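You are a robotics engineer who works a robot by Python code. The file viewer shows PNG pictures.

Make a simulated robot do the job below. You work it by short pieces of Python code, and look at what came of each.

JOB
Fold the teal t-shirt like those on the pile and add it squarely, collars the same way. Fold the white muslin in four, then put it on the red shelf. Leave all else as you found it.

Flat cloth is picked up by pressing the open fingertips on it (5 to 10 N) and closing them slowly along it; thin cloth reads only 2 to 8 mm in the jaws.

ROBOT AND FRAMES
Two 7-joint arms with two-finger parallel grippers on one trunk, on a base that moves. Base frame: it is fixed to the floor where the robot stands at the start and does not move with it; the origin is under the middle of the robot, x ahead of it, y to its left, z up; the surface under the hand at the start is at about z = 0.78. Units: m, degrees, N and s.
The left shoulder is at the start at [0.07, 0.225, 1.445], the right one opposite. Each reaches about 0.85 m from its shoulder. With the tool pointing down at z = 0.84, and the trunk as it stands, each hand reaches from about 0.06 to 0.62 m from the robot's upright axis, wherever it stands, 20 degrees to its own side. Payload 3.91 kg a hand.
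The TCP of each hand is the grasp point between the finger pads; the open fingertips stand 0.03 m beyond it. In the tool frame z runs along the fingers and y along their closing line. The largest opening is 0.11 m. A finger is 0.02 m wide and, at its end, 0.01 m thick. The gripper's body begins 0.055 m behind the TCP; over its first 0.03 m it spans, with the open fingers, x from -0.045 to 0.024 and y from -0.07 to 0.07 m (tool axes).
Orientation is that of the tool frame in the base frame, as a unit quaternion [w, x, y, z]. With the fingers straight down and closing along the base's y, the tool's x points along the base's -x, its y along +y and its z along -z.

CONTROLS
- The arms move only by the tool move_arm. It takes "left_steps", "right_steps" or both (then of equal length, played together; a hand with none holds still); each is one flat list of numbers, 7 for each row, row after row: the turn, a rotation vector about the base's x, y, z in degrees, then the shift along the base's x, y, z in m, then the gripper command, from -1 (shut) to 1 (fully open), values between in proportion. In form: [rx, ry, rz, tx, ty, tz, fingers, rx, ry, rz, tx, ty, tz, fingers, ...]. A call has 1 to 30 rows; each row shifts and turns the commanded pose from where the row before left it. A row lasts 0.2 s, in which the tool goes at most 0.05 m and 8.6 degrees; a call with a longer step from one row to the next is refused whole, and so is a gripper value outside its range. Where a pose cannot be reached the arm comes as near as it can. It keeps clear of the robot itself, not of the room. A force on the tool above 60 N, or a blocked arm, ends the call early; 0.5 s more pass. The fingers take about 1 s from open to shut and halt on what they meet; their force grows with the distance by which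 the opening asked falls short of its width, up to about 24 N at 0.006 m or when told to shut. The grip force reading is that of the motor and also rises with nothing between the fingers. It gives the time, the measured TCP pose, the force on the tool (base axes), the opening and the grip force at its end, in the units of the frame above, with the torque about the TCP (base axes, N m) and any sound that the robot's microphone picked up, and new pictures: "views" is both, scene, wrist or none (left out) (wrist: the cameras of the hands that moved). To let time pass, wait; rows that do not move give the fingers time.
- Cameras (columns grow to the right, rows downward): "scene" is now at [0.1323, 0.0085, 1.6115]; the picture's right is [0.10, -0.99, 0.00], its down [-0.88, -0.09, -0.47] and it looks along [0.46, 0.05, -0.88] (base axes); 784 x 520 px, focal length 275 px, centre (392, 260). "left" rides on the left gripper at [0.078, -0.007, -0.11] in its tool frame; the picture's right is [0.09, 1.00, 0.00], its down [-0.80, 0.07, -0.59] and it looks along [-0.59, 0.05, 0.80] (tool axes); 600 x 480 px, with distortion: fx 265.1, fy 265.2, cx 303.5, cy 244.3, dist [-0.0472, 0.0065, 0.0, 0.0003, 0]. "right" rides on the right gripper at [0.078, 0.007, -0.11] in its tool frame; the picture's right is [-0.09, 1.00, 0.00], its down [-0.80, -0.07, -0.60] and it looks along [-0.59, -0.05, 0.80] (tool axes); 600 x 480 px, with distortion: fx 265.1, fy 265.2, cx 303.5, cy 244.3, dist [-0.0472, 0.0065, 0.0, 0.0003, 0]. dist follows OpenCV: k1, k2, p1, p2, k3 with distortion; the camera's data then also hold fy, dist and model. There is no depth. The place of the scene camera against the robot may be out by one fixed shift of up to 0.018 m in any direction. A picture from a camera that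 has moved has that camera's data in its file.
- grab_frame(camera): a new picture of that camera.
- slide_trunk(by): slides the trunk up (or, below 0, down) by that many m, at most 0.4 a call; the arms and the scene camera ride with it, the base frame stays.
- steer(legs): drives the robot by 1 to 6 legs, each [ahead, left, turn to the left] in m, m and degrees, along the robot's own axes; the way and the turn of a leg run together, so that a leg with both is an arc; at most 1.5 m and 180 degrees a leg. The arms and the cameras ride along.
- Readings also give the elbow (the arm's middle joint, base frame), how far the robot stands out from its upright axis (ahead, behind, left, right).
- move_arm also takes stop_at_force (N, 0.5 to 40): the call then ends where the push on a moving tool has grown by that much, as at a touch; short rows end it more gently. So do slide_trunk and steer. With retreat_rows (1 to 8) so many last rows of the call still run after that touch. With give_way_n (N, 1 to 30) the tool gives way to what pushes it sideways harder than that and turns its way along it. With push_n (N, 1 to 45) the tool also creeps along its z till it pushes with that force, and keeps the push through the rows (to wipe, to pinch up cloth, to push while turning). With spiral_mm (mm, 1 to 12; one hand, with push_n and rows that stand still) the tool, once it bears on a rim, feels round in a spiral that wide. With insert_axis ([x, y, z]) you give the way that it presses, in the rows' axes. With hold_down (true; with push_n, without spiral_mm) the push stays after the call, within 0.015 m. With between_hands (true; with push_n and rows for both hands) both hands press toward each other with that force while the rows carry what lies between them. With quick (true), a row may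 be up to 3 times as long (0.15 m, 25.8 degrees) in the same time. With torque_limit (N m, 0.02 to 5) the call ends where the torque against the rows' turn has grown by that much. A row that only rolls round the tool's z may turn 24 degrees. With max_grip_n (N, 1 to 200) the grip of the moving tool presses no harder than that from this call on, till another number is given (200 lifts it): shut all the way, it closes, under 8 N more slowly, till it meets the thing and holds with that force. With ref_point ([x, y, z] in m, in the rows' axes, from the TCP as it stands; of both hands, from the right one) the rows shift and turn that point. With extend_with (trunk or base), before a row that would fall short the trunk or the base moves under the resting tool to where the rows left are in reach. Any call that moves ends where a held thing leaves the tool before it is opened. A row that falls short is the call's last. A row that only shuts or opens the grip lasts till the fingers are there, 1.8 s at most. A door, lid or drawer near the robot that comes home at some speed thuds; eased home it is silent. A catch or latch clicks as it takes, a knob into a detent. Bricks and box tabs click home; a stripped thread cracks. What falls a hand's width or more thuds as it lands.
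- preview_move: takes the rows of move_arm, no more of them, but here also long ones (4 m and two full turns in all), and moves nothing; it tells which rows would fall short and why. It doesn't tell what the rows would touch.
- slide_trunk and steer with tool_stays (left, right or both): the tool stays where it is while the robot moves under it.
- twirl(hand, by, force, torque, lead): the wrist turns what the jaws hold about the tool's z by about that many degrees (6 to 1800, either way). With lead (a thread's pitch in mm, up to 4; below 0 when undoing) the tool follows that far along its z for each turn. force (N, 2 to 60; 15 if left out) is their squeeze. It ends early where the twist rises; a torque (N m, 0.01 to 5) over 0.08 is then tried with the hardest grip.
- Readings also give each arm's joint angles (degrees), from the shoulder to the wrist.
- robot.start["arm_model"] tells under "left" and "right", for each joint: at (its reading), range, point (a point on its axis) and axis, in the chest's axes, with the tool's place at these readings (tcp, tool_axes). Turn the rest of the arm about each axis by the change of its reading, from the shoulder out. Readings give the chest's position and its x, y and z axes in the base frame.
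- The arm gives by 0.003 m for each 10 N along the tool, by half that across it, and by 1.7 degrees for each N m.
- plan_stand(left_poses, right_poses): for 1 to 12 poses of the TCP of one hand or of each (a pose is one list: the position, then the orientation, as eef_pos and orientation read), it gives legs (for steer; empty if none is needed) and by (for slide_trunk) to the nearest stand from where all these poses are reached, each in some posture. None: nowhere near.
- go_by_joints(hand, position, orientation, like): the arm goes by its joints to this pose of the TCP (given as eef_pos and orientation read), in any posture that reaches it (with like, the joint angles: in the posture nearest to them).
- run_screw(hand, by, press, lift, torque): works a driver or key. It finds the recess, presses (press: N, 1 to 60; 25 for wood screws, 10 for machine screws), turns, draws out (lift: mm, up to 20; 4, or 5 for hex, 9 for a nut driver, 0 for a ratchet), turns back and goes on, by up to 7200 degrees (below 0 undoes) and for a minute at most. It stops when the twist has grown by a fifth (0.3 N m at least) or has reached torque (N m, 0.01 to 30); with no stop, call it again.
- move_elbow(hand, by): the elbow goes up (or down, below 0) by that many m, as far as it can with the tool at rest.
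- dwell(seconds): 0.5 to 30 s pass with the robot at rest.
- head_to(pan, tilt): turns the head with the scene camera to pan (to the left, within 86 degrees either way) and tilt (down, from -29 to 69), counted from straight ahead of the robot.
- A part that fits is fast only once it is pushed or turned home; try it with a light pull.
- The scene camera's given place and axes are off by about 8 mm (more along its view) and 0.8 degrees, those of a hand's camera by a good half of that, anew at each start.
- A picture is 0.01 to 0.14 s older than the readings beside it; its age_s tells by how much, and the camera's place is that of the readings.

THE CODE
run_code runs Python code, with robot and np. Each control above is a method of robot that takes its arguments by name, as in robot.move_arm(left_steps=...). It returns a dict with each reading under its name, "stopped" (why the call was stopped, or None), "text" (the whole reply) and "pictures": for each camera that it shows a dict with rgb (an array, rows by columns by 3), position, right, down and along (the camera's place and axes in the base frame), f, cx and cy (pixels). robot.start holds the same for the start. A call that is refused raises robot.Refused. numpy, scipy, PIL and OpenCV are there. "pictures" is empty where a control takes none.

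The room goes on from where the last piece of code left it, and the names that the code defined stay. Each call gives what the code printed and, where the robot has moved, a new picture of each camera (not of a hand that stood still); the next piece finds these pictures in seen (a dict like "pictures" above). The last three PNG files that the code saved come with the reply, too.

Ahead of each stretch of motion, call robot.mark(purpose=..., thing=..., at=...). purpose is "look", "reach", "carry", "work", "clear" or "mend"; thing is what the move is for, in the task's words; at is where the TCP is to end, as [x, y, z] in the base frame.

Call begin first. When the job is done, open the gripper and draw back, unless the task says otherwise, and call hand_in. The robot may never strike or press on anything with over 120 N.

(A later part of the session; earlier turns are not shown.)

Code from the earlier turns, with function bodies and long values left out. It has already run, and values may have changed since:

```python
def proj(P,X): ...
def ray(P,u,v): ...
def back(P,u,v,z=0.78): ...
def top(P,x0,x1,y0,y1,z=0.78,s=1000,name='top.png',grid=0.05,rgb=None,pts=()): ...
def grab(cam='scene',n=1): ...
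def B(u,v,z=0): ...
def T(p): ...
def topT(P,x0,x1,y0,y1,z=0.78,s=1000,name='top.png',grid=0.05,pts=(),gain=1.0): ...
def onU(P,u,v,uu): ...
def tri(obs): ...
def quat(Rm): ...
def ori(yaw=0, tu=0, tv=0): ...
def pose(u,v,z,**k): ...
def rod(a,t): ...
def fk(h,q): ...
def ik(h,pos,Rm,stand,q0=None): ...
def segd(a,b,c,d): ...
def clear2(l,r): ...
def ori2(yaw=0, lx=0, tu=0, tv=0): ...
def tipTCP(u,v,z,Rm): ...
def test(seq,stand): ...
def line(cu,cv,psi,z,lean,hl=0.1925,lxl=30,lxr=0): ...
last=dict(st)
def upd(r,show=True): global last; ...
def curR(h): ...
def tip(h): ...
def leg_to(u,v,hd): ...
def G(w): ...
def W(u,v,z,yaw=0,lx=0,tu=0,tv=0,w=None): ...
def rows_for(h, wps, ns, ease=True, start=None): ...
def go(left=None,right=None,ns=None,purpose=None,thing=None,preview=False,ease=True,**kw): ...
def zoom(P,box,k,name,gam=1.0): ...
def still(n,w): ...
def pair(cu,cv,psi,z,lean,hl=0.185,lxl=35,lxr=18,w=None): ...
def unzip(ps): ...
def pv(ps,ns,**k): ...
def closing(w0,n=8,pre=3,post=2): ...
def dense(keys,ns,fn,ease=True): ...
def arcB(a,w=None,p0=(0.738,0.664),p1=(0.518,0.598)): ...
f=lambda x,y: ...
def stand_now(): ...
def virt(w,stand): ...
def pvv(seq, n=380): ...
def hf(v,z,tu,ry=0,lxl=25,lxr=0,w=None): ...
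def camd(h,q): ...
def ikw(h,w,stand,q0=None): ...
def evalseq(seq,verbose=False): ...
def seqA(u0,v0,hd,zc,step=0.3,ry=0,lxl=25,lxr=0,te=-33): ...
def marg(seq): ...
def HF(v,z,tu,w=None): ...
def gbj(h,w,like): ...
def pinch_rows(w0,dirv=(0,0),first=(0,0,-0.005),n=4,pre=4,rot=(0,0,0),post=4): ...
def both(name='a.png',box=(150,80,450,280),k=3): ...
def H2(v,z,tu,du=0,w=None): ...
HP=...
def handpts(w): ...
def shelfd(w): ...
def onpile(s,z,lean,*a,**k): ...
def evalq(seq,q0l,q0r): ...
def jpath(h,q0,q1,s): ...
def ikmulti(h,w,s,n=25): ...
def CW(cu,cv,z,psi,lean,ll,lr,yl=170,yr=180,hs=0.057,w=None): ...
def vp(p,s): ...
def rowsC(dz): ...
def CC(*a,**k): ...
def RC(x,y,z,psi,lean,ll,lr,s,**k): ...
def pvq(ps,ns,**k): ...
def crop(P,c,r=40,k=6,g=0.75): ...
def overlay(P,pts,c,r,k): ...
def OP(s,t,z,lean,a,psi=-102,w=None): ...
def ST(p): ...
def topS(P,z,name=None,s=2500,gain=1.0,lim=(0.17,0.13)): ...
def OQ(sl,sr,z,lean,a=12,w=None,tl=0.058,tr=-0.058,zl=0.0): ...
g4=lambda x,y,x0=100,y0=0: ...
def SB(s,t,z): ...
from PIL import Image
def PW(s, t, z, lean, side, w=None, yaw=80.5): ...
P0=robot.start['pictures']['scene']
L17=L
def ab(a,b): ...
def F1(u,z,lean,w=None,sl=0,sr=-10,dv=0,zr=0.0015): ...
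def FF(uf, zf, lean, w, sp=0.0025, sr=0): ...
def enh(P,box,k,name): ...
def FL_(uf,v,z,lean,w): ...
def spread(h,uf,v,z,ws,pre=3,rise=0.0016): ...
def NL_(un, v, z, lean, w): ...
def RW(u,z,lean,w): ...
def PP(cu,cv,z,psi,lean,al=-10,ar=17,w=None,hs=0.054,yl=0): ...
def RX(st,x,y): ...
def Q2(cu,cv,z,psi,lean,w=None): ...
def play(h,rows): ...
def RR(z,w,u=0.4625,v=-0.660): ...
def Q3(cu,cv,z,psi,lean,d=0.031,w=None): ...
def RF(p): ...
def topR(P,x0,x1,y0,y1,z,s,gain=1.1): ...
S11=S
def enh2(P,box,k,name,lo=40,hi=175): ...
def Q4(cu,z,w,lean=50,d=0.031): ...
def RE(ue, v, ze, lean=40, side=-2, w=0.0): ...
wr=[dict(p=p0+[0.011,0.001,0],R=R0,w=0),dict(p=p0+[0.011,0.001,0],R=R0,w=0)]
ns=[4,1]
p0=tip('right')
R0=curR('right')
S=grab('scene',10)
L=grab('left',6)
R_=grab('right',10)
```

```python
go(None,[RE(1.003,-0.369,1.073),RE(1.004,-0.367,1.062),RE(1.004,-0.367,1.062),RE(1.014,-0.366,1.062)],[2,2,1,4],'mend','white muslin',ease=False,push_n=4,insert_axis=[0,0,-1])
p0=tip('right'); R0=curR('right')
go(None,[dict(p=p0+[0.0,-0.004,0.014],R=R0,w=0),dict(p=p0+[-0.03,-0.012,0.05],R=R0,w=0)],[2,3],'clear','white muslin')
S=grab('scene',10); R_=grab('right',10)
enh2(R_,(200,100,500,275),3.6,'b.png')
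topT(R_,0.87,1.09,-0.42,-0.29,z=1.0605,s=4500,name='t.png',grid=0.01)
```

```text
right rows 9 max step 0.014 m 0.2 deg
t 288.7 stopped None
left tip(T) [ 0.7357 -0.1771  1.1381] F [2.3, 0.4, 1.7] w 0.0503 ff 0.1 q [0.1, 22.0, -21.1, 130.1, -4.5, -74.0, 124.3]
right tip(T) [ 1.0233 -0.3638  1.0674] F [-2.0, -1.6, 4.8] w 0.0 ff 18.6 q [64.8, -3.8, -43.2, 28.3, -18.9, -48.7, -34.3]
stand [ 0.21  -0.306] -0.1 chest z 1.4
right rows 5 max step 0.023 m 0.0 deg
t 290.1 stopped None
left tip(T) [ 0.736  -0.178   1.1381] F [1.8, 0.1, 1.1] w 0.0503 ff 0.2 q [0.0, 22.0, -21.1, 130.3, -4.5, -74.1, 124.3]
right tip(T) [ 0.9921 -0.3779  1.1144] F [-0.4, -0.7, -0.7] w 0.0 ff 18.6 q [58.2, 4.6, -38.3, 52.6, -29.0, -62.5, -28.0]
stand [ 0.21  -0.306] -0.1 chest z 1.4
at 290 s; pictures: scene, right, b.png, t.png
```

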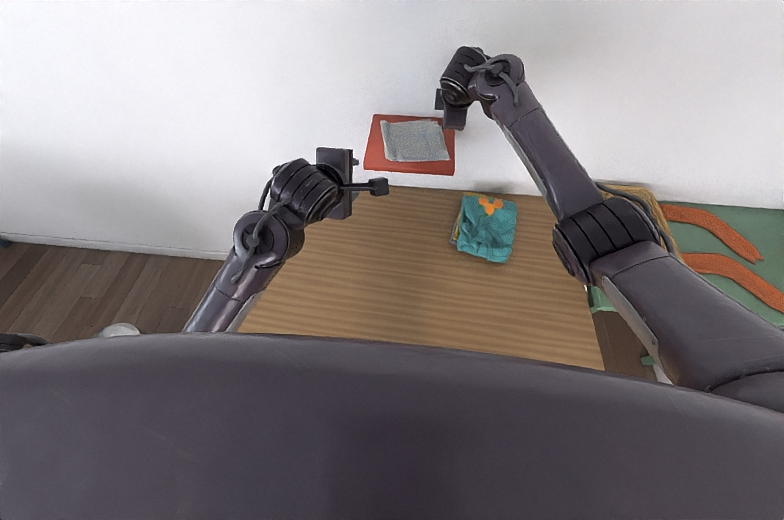

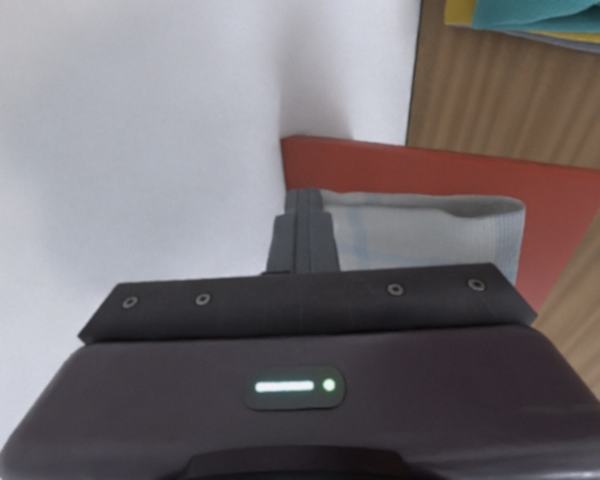

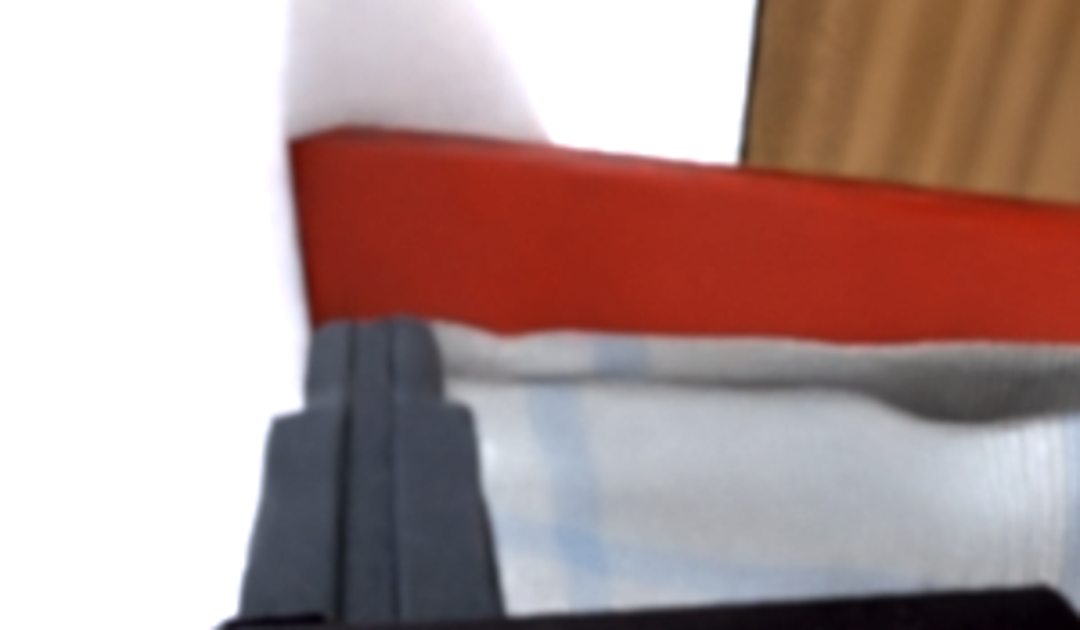

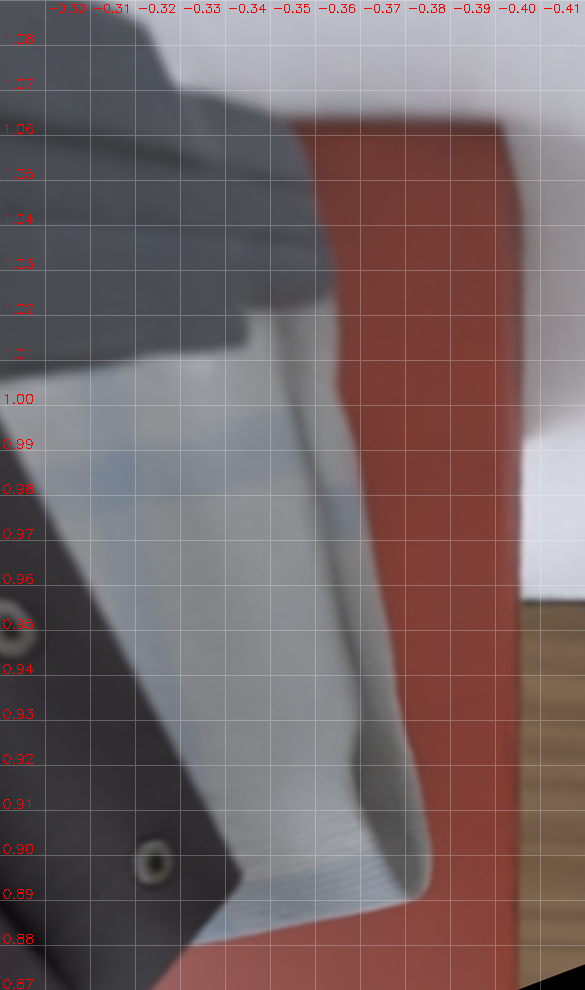

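```python
pl=tip('left'); Rl=curR('left')
wr=[W(0.86,-0.40,1.135,90,2,0,-44,0.015),W(0.73,-0.46,1.10,90,8,0,-48,0.10)]
wl=[dict(p=pl+[-0.005,0.008,-0.012],R=Rl,w=0.07),dict(p=pl+[-0.01,0.03,-0.038],R=Rl,w=0.10)]; ns=[6,6]
print([round(shelfd(w),3) for w in play('right',rows_for('right',wr,ns)[0])])
if pv(list(zip(wl,wr)),ns):
    go(wl,wr,ns,'clear','white muslin')
    S=grab('scene',10); L=grab('left',4); R_=grab('right',6)
    Image.fromarray(np.hstack([topT(P,0.84,1.10,-0.43,-0.14,z=1.064,s=2600,name=None) for P in (S,)])).save('t.png')
    zoom(S,(350,95,540,280),5,'c.png')
```

```text
[np.float64(0.056), np.float64(0.062), np.float64(0.067), np.float64(0.071), np.float64(0.072), np.float64(0.073), np.float64(0.075), np.float64(0.083), np.float64(0.097), np.float64(0.115), np.float64(0.134), np.float64(0.144)]
every row is in reach
left rows 12 max step 0.007 m 0.0 deg
right rows 12 max step 0.030 m 1.4 deg
t 293.5 stopped None
left tip(T) [ 0.7264 -0.1479  1.0998] F [3.0, -1.0, 2.4] w 0.1 ff 0.1 q [-8.8, 22.6, -14.8, 129.3, -6.2, -65.6, 122.6]
right tip(T) [ 0.7293 -0.4603  1.0998] F [0.3, 0.1, -0.8] w 0.1005 ff 0.1 q [2.4, 35.6, -16.1, 127.0, -39.1, -61.8, -16.0]
stand [ 0.21  -0.306] -0.1 chest z 1.4
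at 294 s; pictures: scene, right, left, t.png, c.png
```

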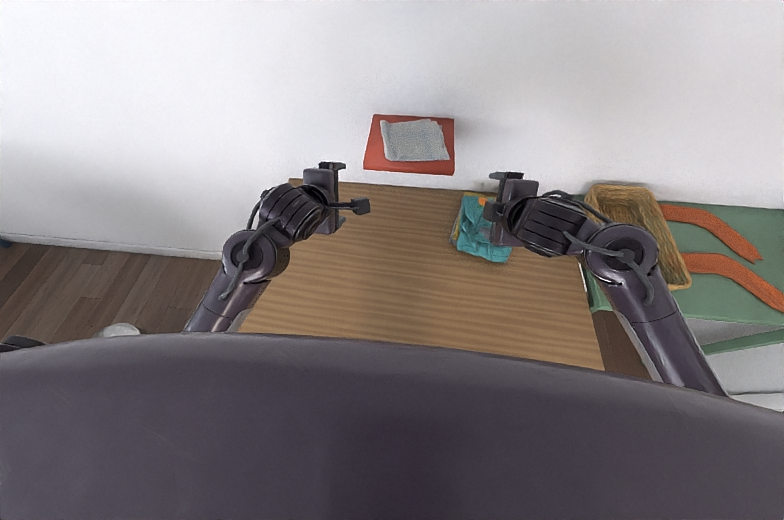

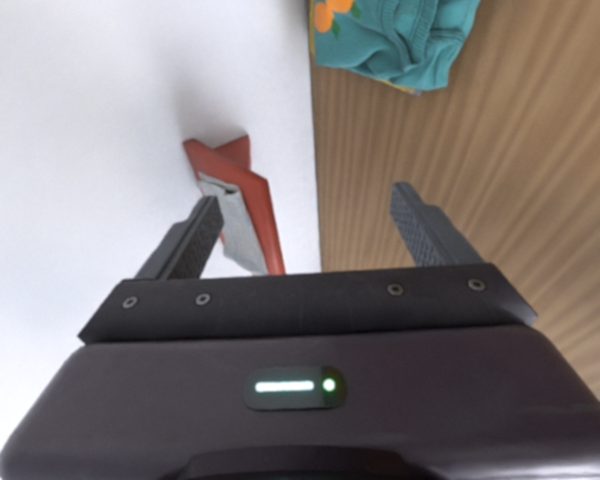

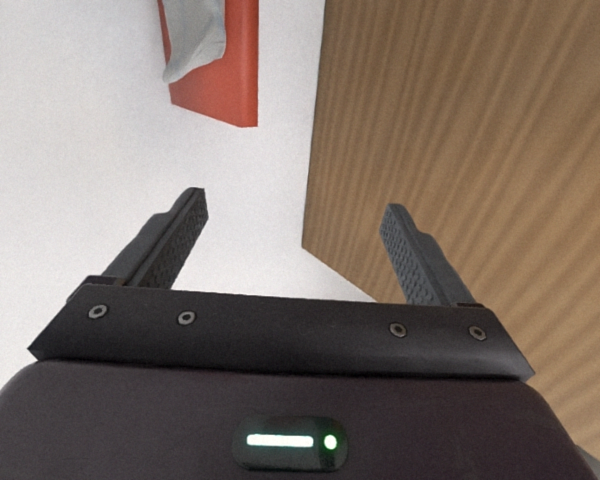

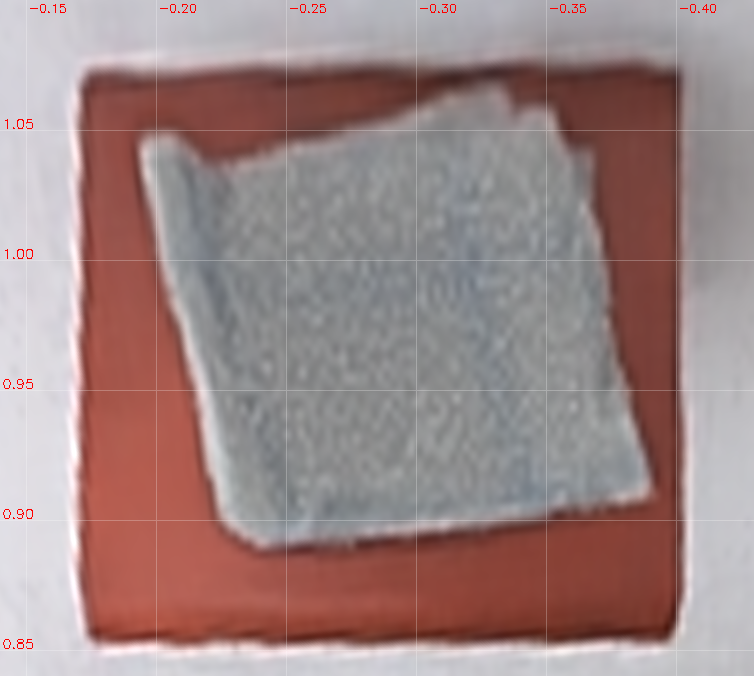

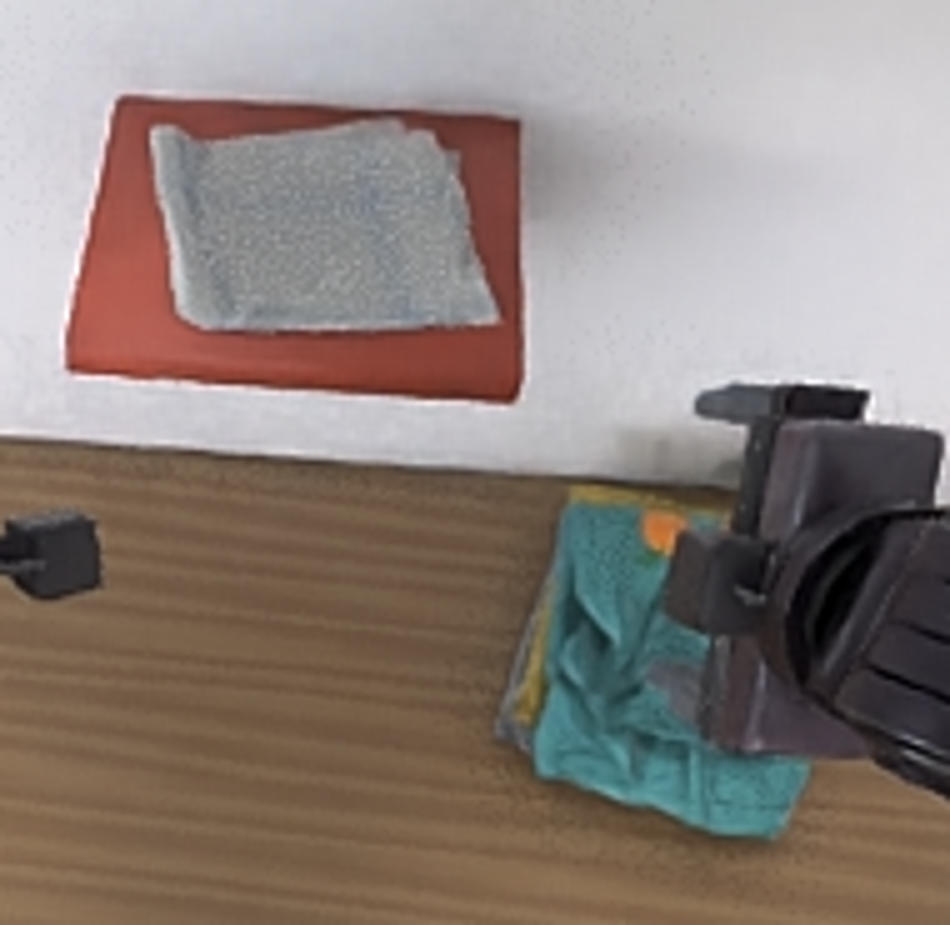

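```python
Image.fromarray(np.hstack([topS(R_,0.83,None,2400,1.2),topS(S11,0.83,None,2400,1.1),topS(P0,0.82,None,2400,1.1)])).save('t.png')
zoom(R_,(290,0,500,115),6,'b.png',0.8); print(np.round(ST(T(R_['position'])),3))
```

```text
[-0.259 -0.05   1.182]
at 294 s; pictures: t.png, b.png
```

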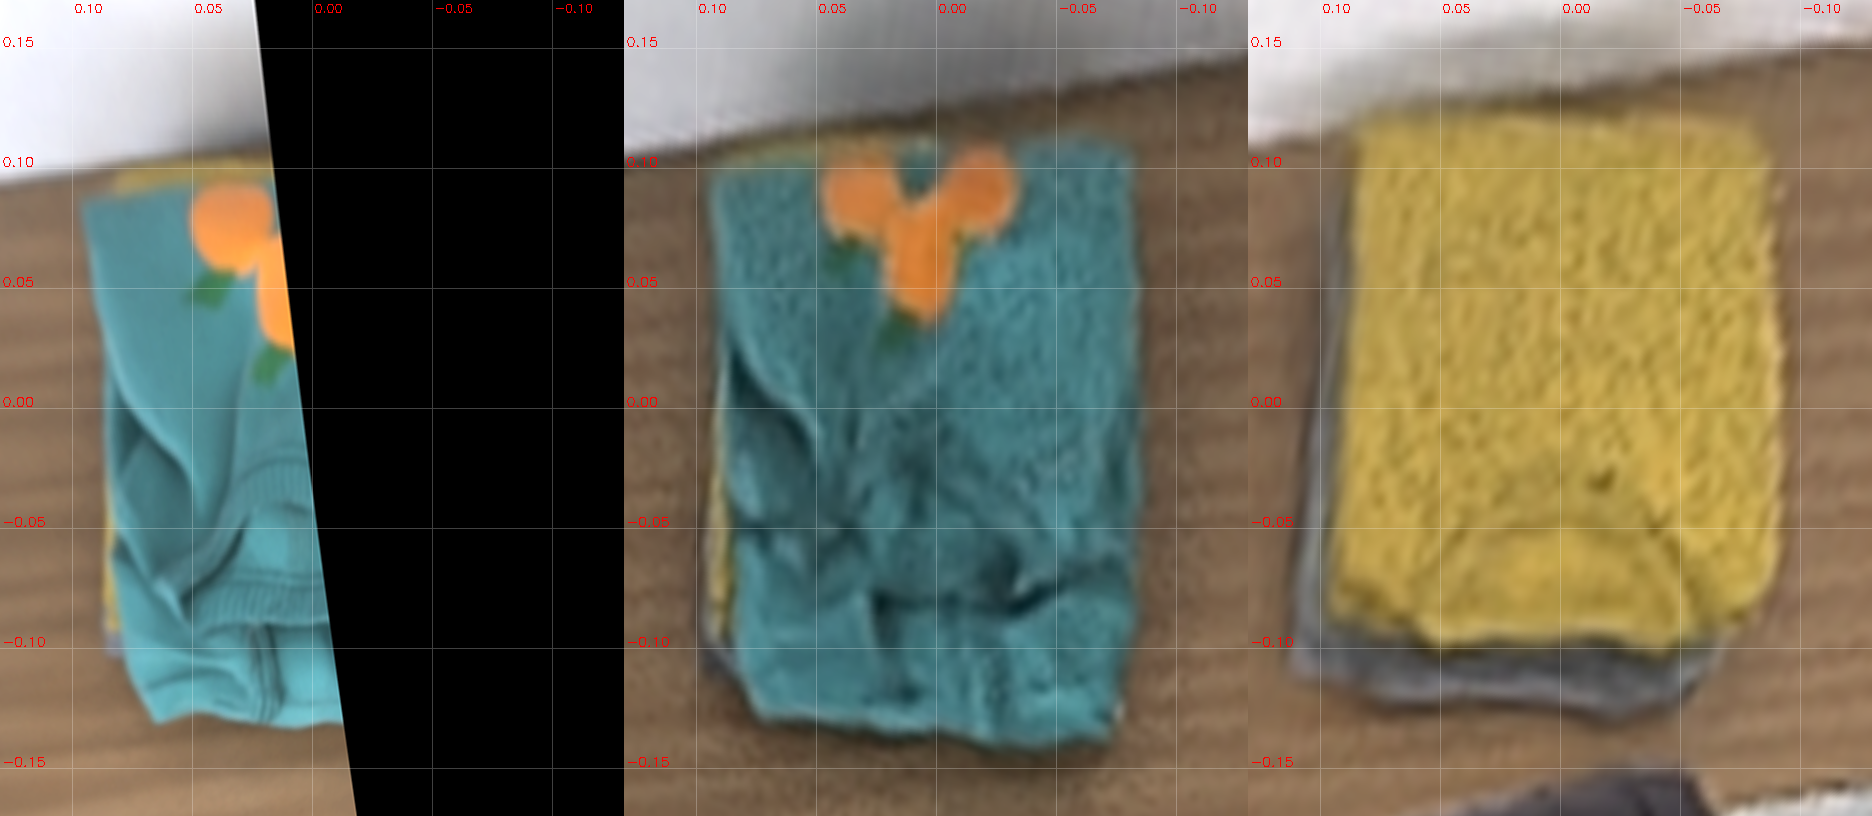

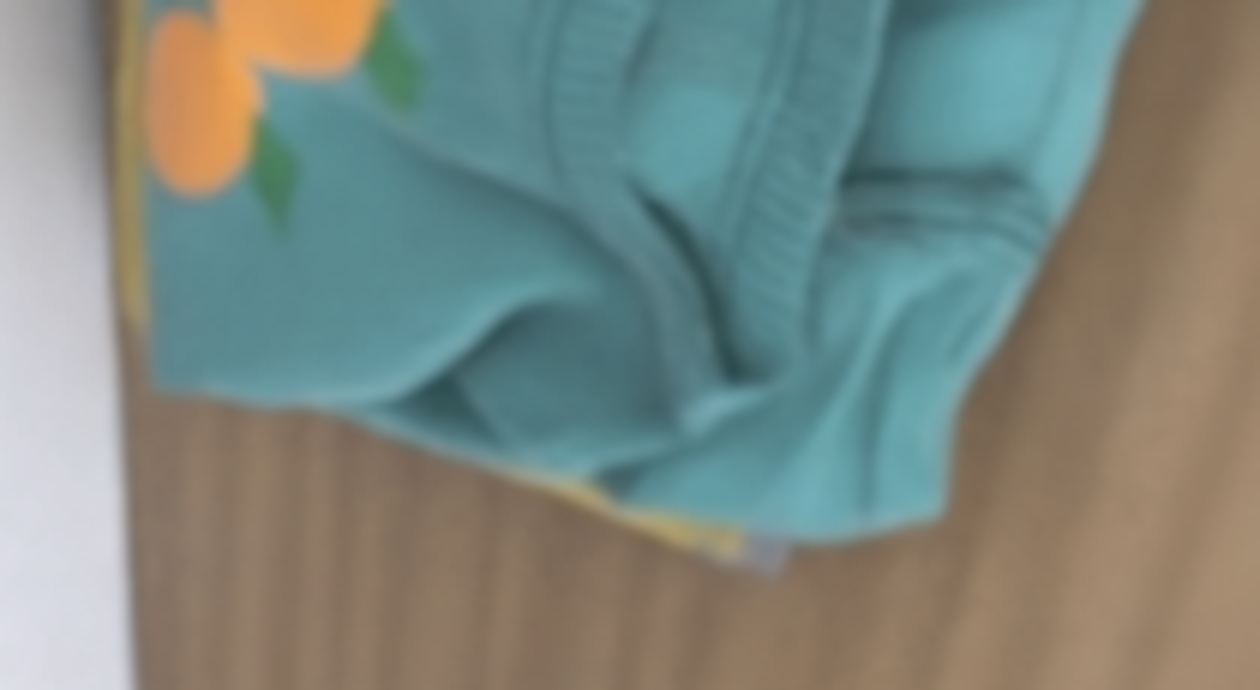

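```python
st0=stand_now(); print(st0)
for st in [(0.21,-0.306,20,1.28),(0.21,-0.33,28,1.28),(0.23,-0.33,25,1.30),(0.21,-0.33,30,1.33),(0.23,-0.34,30,1.40)]:
    q=np.array([30,10,-20,70,0,-70,-90.]); print(st)
    for k in [(0.03,0.012,0.92,15),(0.068,0.012,0.826,0),(0.055,0.012,0.826,0),(0.088,0.012,0.834,12),(0.10,0.012,0.84,16)]:
        w=PW(*k,0); q,e,pp,_=ikw('right',w,st,q)
        print('  e%.3f'%e,q.round().astype(int),'cam %.3f'%camd('right',q),'max u %.3f'%handpts(w)[:,0].max(),'shelf %.3f'%shelfd(w),'elbow',pp[1].round(2))
print(np.unique(HP.round(3),axis=0)[:60])
```

```text
(np.float64(0.20975336295699976), np.float64(-0.30595804733366494), -0.09999999999999787, 1.4)
(0.21, -0.306, 20, 1.28)
  e0.000 [ 29  13  20  77   1 -94 -85] cam 0.131 max u 1.000 shelf 0.075 elbow [ 0.52 -0.51  1.04]
  e0.000 [ 58  22  13  15  -1 -76 -85] cam 0.145 max u 1.070 shelf 0.085 elbow [ 0.62 -0.52  1.15]
  e0.000 [ 49  20  16  30   0 -83 -85] cam 0.140 max u 1.057 shelf 0.083 elbow [ 0.6  -0.52  1.11]
  e0.000 [ 44  19  16  40  -1 -75 -84] cam 0.145 max u 1.064 shelf 0.081 elbow [ 0.58 -0.52  1.09]
  e0.000 [ 43  18  16  42  -1 -72 -83] cam 0.147 max u 1.066 shelf 0.080 elbow [ 0.58 -0.52  1.09]
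(0.21, -0.33, 28, 1.28)
  e0.000 [ 22  15  28  84   2 -96 -85] cam 0.130 max u 1.000 shelf 0.075 elbow [ 0.53 -0.52  1.02]
  e0.000 [ 42  24  24  39   0 -86 -86] cam 0.138 max u 1.070 shelf 0.085 elbow [ 0.61 -0.52  1.09]
  e0.000 [ 38  22  25  46   0 -89 -86] cam 0.136 max u 1.057 shelf 0.083 elbow [ 0.59 -0.52  1.07]
  e0.000 [ 34  21  25  52   0 -79 -84] cam 0.142 max u 1.064 shelf 0.081 elbow [ 0.58 -0.52  1.06]
  e0.000 [ 33  21  25  54  -1 -76 -84] cam 0.144 max u 1.066 shelf 0.080 elbow [ 0.58 -0.52  1.06]
(0.23, -0.33, 25, 1.3)
  e0.000 [ 20  12  25  85   2 -94 -84] cam 0.131 max u 1.000 shelf 0.075 elbow [ 0.52 -0.52  1.03]
  e0.000 [ 40  20  22  41   0 -85 -85] cam 0.138 max u 1.070 shelf 0.085 elbow [ 0.61 -0.52  1.1 ]
  e0.000 [ 36  18  23  47   0 -87 -85] cam 0.136 max u 1.057 shelf 0.083 elbow [ 0.59 -0.52  1.08]
  e0.000 [ 32  18  23  53  -1 -78 -83] cam 0.142 max u 1.064 shelf 0.081 elbow [ 0.58 -0.52  1.07]
  e0.000 [ 31  18  22  55  -1 -75 -82] cam 0.144 max u 1.066 shelf 0.080 elbow [ 0.58 -0.53  1.07]
(0.21, -0.33, 30, 1.33)
  e0.000 [ 19  14  31  81   1 -89 -85] cam 0.135 max u 1.000 shelf 0.075 elbow [ 0.52 -0.51  1.06]
  e0.000 [ 43  26  25  27   0 -76 -86] cam 0.146 max u 1.070 shelf 0.085 elbow [ 0.62 -0.52  1.15]
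  e0.000 [ 38  24  27  36   0 -80 -86] cam 0.143 max u 1.057 shelf 0.083 elbow [ 0.6  -0.51  1.13]
  e0.000 [ 33  22  28  44  -1 -71 -84] cam 0.148 max u 1.064 shelf 0.081 elbow [ 0.58 -0.52  1.11]
  e0.000 [ 32  22  27  46  -2 -68 -83] cam 0.149 max u 1.066 shelf 0.080 elbow [ 0.58 -0.52  1.11]
(0.23, -0.34, 30, 1.4)
  e0.000 [ 14  11  31  77  -1 -80 -82] cam 0.140 max u 1.000 shelf 0.075 elbow [ 0.51 -0.52  1.12]
  e0.005 [ 48  27  22   7   0 -60 -85] cam 0.156 max u 1.070 shelf 0.085 elbow [ 0.65 -0.52  1.24]
  e0.000 [ 40  24  25  21  -2 -67 -84] cam 0.150 max u 1.057 shelf 0.083 elbow [ 0.63 -0.52  1.21]
  e0.000 [ 33  22  26  33  -3 -60 -81] cam 0.153 max u 1.064 shelf 0.081 elbow [ 0.6  -0.52  1.18]
  e0.000 [ 31  22  25  36  -3 -57 -80] cam 0.154 max u 1.066 shelf 0.080 elbow [ 0.6  -0.53  1.17]
[[-0.06   0.    -0.27 ]
 [-0.06   0.    -0.22 ]
 [-0.06   0.    -0.17 ]
 [-0.05  -0.1   -0.15 ]
 [-0.05  -0.1   -0.115]
 [-0.05   0.    -0.15 ]
 [-0.05   0.    -0.115]
 [-0.05   0.1   -0.15 ]
 [-0.05   0.1   -0.115]
 [-0.045 -0.07  -0.115]
 [-0.045 -0.07  -0.085]
 [-0.045  0.    -0.115]
 [-0.045  0.    -0.085]
 [-0.045  0.07  -0.115]
 [-0.045  0.07  -0.085]
 [-0.042 -0.042 -0.27 ]
 [-0.042 -0.042 -0.22 ]
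 [-0.042 -0.042 -0.17 ]
 [-0.042  0.042 -0.27 ]
 [-0.042  0.042 -0.22 ]
 [-0.042  0.042 -0.17 ]
 [-0.    -0.06  -0.27 ]
 [-0.    -0.06  -0.22 ]
 [-0.    -0.06  -0.17 ]
 [ 0.     0.     0.   ]
 [ 0.     0.06  -0.27 ]
 [ 0.     0.06  -0.22 ]
 [ 0.     0.06  -0.17 ]
 [ 0.024 -0.07  -0.115]
 [ 0.024 -0.07  -0.085]
 [ 0.024  0.    -0.115]
 [ 0.024  0.    -0.085]
 [ 0.024  0.07  -0.115]
 [ 0.024  0.07  -0.085]
 [ 0.035 -0.1   -0.15 ]
 [ 0.035 -0.1   -0.115]
 [ 0.035  0.    -0.15 ]
 [ 0.035  0.    -0.115]
 [ 0.035  0.1   -0.15 ]
 [ 0.035  0.1   -0.115]
 [ 0.042 -0.042 -0.27 ]
 [ 0.042 -0.042 -0.22 ]
 [ 0.042 -0.042 -0.17 ]
 [ 0.042  0.042 -0.27 ]
 [ 0.042  0.042 -0.22 ]
 [ 0.042  0.042 -0.17 ]
 [ 0.06   0.    -0.27 ]
 [ 0.06   0.    -0.22 ]
 [ 0.06   0.    -0.17 ]
 [ 0.07  -0.025 -0.165]
 [ 0.07  -0.025 -0.12 ]
 [ 0.07   0.025 -0.165]
 [ 0.07   0.025 -0.12 ]
 [ 0.115 -0.025 -0.165]
 [ 0.115 -0.025 -0.12 ]
 [ 0.115  0.025 -0.165]
 [ 0.115  0.025 -0.12 ]]
at 294 s; pictures: none, as the robot has not moved
```

```python
robot.mark(purpose='mend',thing='teal t-shirt',at=[float(x) for x in B(0.90,-0.545,0.945)])
upd(robot.slide_trunk(by=-0.09),False)
wr=[PW(-0.075,0.015,0.96,38,3,0.07),PW(0.03,0.012,0.915,28,0,0.05)]; ns=[5,6]
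pl=play('right',rows_for('right',wr,ns)[0]); print([round(shelfd(w),3) for w in pl])
r=go(None,wr,ns,preview=True)
if 'every row' in r['text'] and min(shelfd(w) for w in pl)>0.04:
    go(None,wr,ns)
    R21=grab('right',8)
    zoom(R21,(130,0,520,280),3,'b.png',0.8)
```

```text
[np.float64(0.137), np.float64(0.129), np.float64(0.108), np.float64(0.092), np.float64(0.084), np.float64(0.084), np.float64(0.088), np.float64(0.082), np.float64(0.074), np.float64(0.067), np.float64(0.066)]
right rows 11 max step 0.029 m 3.8 deg
every row is in reach
right rows 11 max step 0.029 m 3.8 deg
t 298.6 stopped None
left tip(T) [ 0.726  -0.1474  1.0097] F [2.1, 0.2, 1.8] w 0.1 ff 0.1 q [-8.8, 23.6, -14.9, 129.7, -7.0, -65.5, 124.3]
right tip(T) [ 0.9273 -0.5428  0.9134] F [-0.4, 0.6, -1.5] w 0.0517 ff 0.0 q [42.7, 17.2, -21.8, 59.5, -40.6, -62.9, -26.7]
stand [ 0.21  -0.306] -0.1 chest z 1.3101
at 299 s; pictures: scene, right, left, b.png
```

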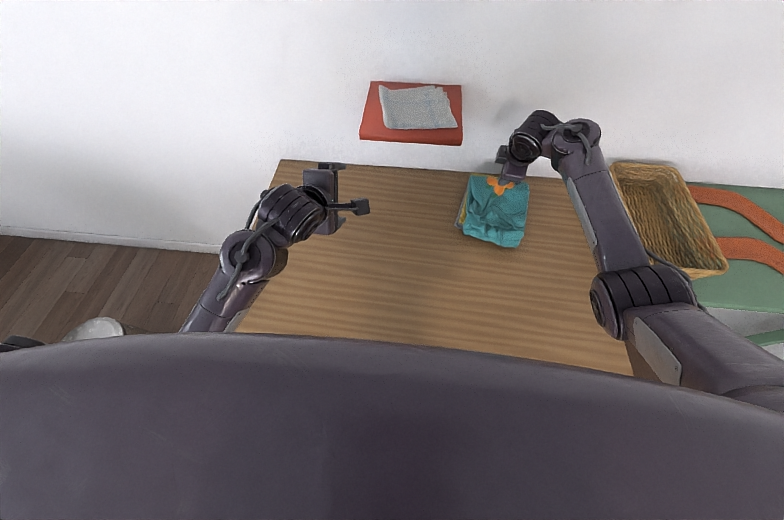

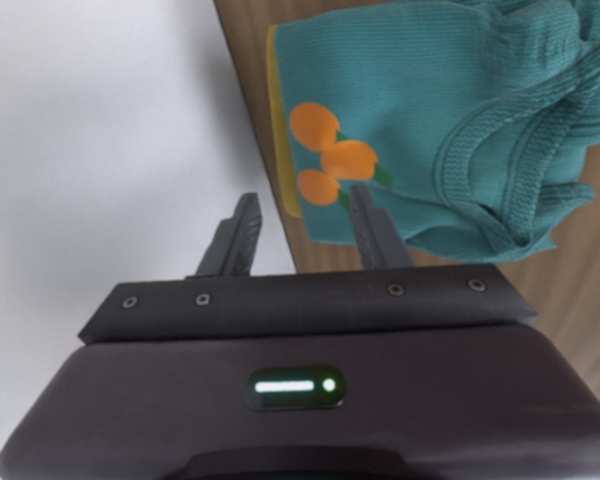

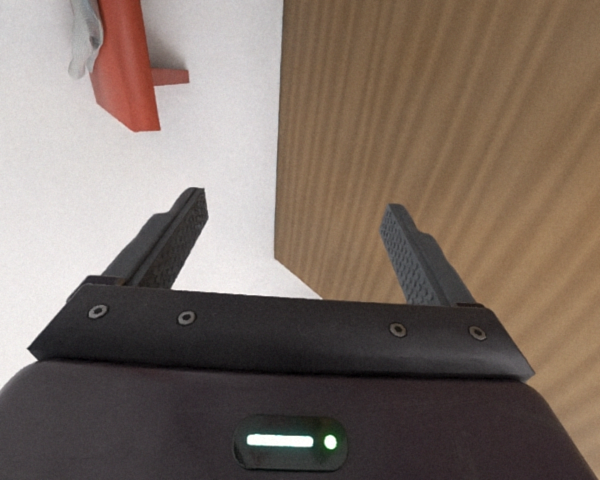

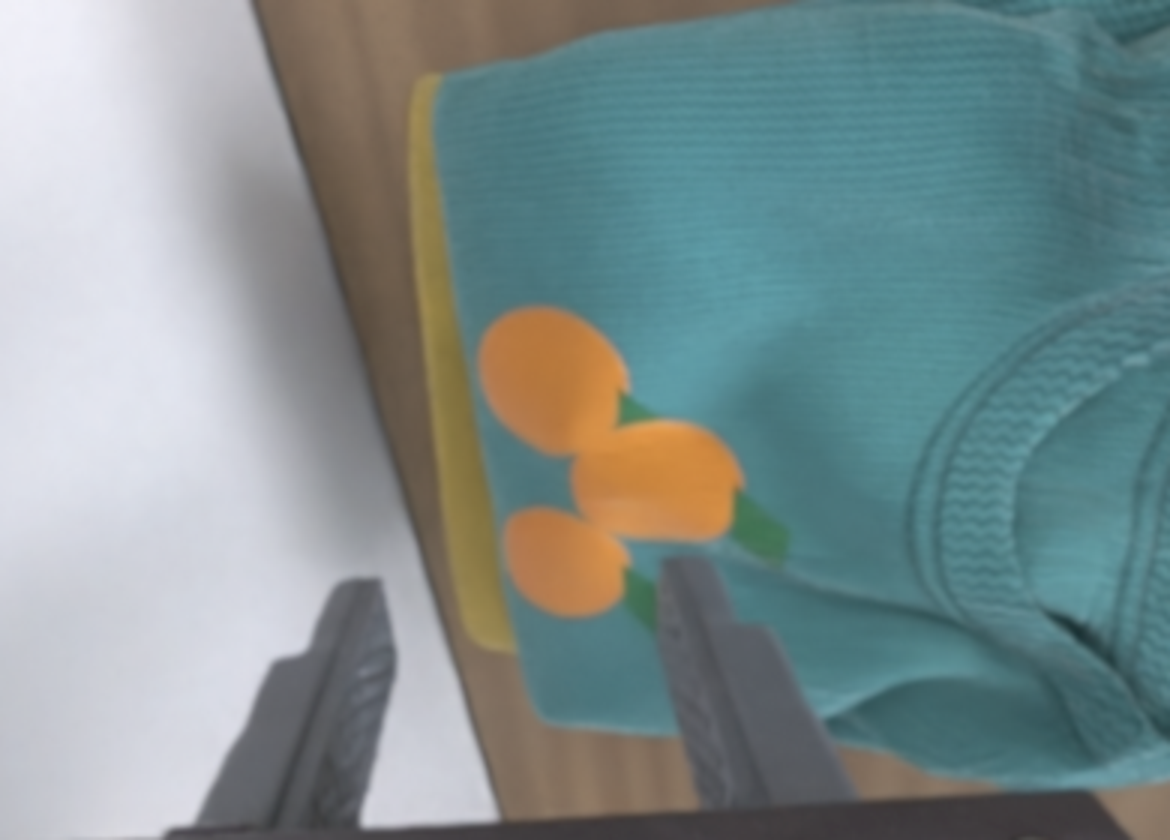

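```python
print('cam',np.round(ST(T(R21['position'])),3))
for n,x,y,zs in [('yellow R',411,130,(0.81,0.818)),('yellow mid',432,400,(0.81,0.818)),('yellow L',463,625,(0.81,0.818)),('teal R',434,130,(0.84,0.85)),('teal mid',488,470,(0.84,0.85)),('teal L',530,690,(0.84,0.85))]:
    print(n,[np.round(ST(T(back(R21,130+x/3,y/3,z))),3) for z in zs])
for n,a,b in [('leaf c',(788,562),(388,430)),('orange c top',(572,485),(108,222)),('orange L far',(505,545),(42,310))]:
    print(n,np.round(ST(T(tri([(R21,130+a[0]/3,a[1]/3),(L17,130+b[0]/3.5,b[1]/3.5)]))),3))
L=grab('left',6); zoom(L,(50,0,200,140),7,'a.png')
```

```text
cam [-0.04  -0.066  1.035]
yellow R [array([ 0.113, -0.074,  0.81 ]), array([ 0.108, -0.073,  0.818])]
yellow mid [array([ 0.119, -0.001,  0.81 ]), array([ 0.114, -0.003,  0.818])]
yellow L [array([0.12 , 0.084, 0.81 ]), array([0.115, 0.079, 0.818])]
teal R [array([ 0.086, -0.072,  0.84 ]), array([ 0.08 , -0.072,  0.85 ])]
teal mid [array([0.082, 0.01 , 0.84 ]), array([0.076, 0.006, 0.85 ])]
teal L [array([0.075, 0.085, 0.84 ]), array([0.069, 0.077, 0.85 ])]
leaf c [-0.008  0.018  0.865]
orange c top [ 0.036 -0.003  0.88 ]
orange L far [0.058 0.015 0.875]
at 299 s; pictures: a.png
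```

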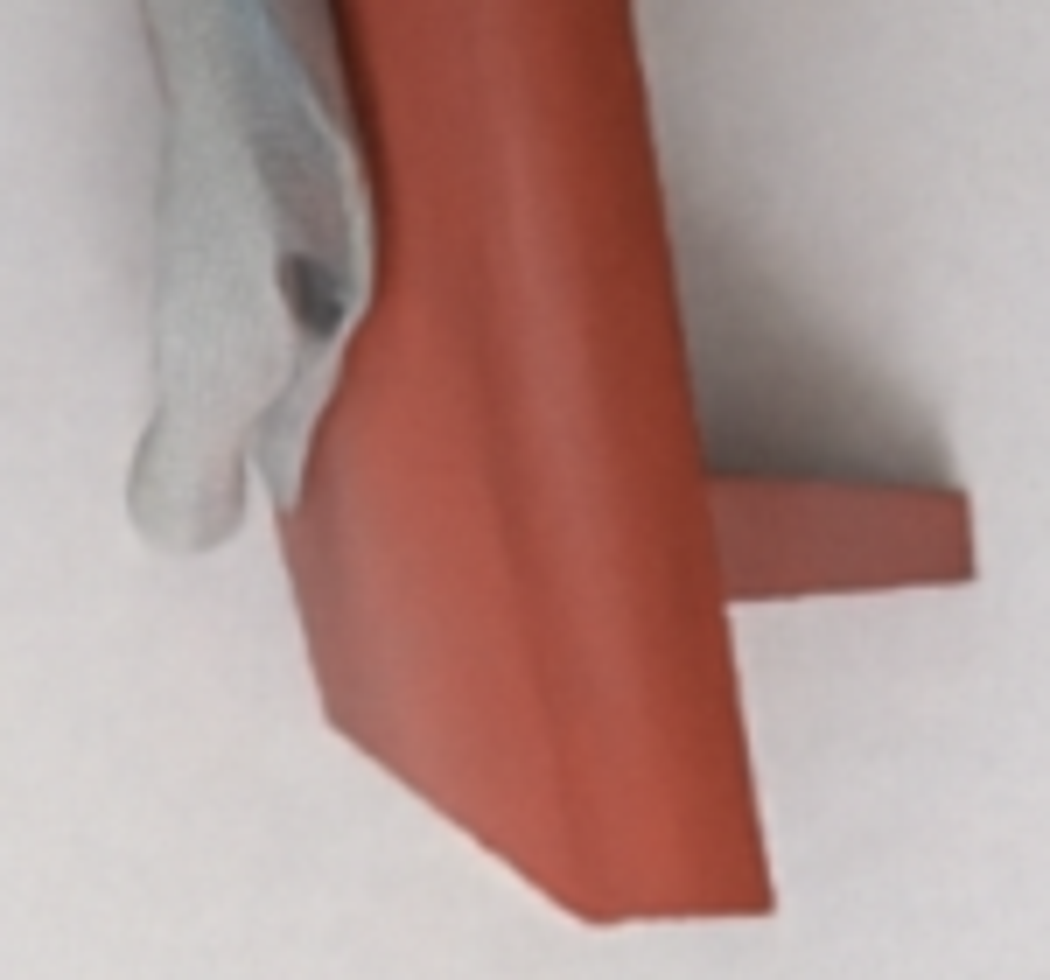

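```python
robot.mark(purpose='mend',thing='teal t-shirt',at=[float(x) for x in B(0.972,-0.548,0.86)])
upd(robot.steer(legs=[leg_to(0.22,-0.325,27)],tool_stays='right'))
def PF(s,z,lean,w,t=0.015): return PW(s,t,z,lean,0,w,yaw=85)
def wallu(w): return max(T(B(*w['p'])+w['R']@np.array([x,y,z]))[0] for x in (-0.045,0.024) for y in (-0.075,0.075) for z in (-0.085,-0.13))
seq=[PF(0.074,0.875,6,0.046),PF(0.077,0.828,4,0.046),PF(0.061,0.828,4,0.012),PF(0.094,0.836,12,0.012),PF(0.094,0.84,14,0.06)]
print([round(wallu(w),3) for w in seq])
go(None,seq,[6,4,2,3,2],preview=True)
```

```text
t 302.9 stopped None
left tip(T) [0.6074 0.0525 1.0095] F [2.4, 0.3, 1.5] w 0.1 ff 0.1 q [-8.6, 23.5, -14.9, 129.4, -7.1, -65.5, 124.2]
right tip(T) [ 0.9278 -0.5416  0.9126] F [-1.1, 0.4, -1.4] w 0.0517 ff 0.2 q [8.5, 33.5, 19.0, 86.6, -60.4, -66.6, -9.8]
stand [ 0.219 -0.326] 27.0 chest z 1.3103
[np.float64(1.039), np.float64(1.045), np.float64(1.029), np.float64(1.049), np.float64(1.045)]
right rows 17 max step 0.017 m 4.1 deg
every row is in reach
at 303 s; pictures: scene, left
```

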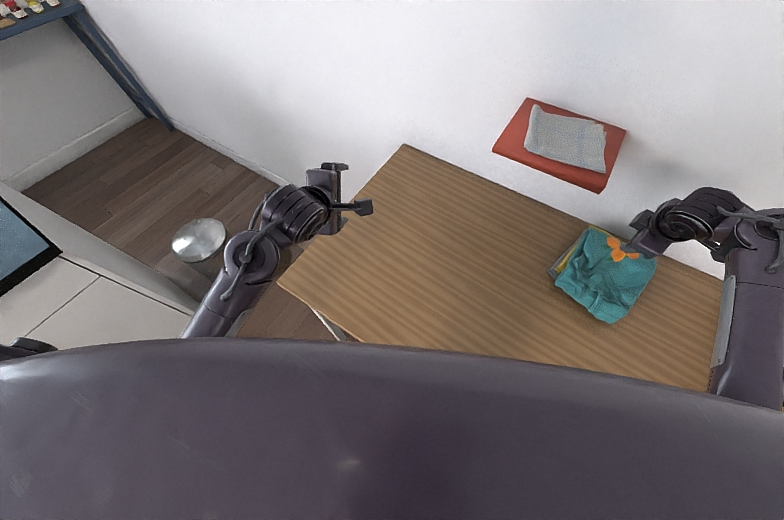

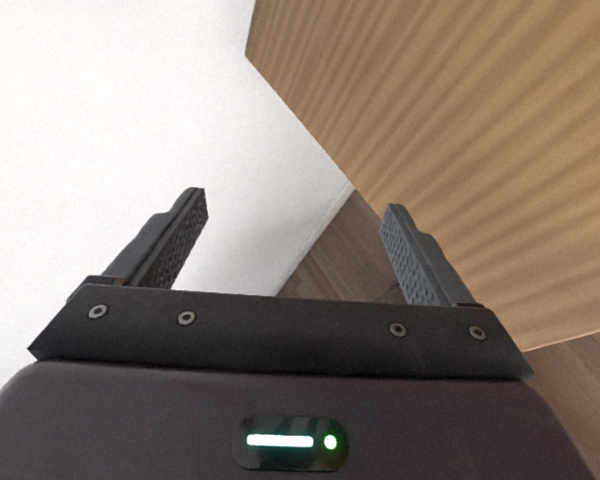

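```python
go(None,[PF(0.074,0.881,6,0.046)],[7],'mend','teal t-shirt')
print(T(last['right_elbow']).round(3))
R22=grab('right',8); zoom(R22,(130,0,520,280),3,'b.png',0.8)
print('cam',np.round(ST(T(R22['position'])),3))
for n,a,b in [('leaf c',(788,562),None)]: pass
Image.fromarray(topS(R22,0.845,None,2600,1.2)).save('t.png')
```

```text
right rows 7 max step 0.010 m 3.8 deg
t 305.7 stopped None
left tip(T) [0.6074 0.0518 1.0098] F [2.6, 0.5, -0.4] w 0.1 ff 0.0 q [-8.8, 23.6, -14.9, 129.6, -7.0, -65.4, 124.3]
right tip(T) [ 0.969  -0.5469  0.8817] F [-0.4, 0.4, -0.2] w 0.0457 ff 0.0 q [42.6, 34.4, 13.1, 38.2, -65.2, -73.9, -25.8]
stand [ 0.219 -0.326] 27.0 chest z 1.3103
[ 0.622 -0.567  1.143]
cam [ 0.059 -0.063  1.022]
at 306 s; pictures: scene, right, b.png, t.png
```

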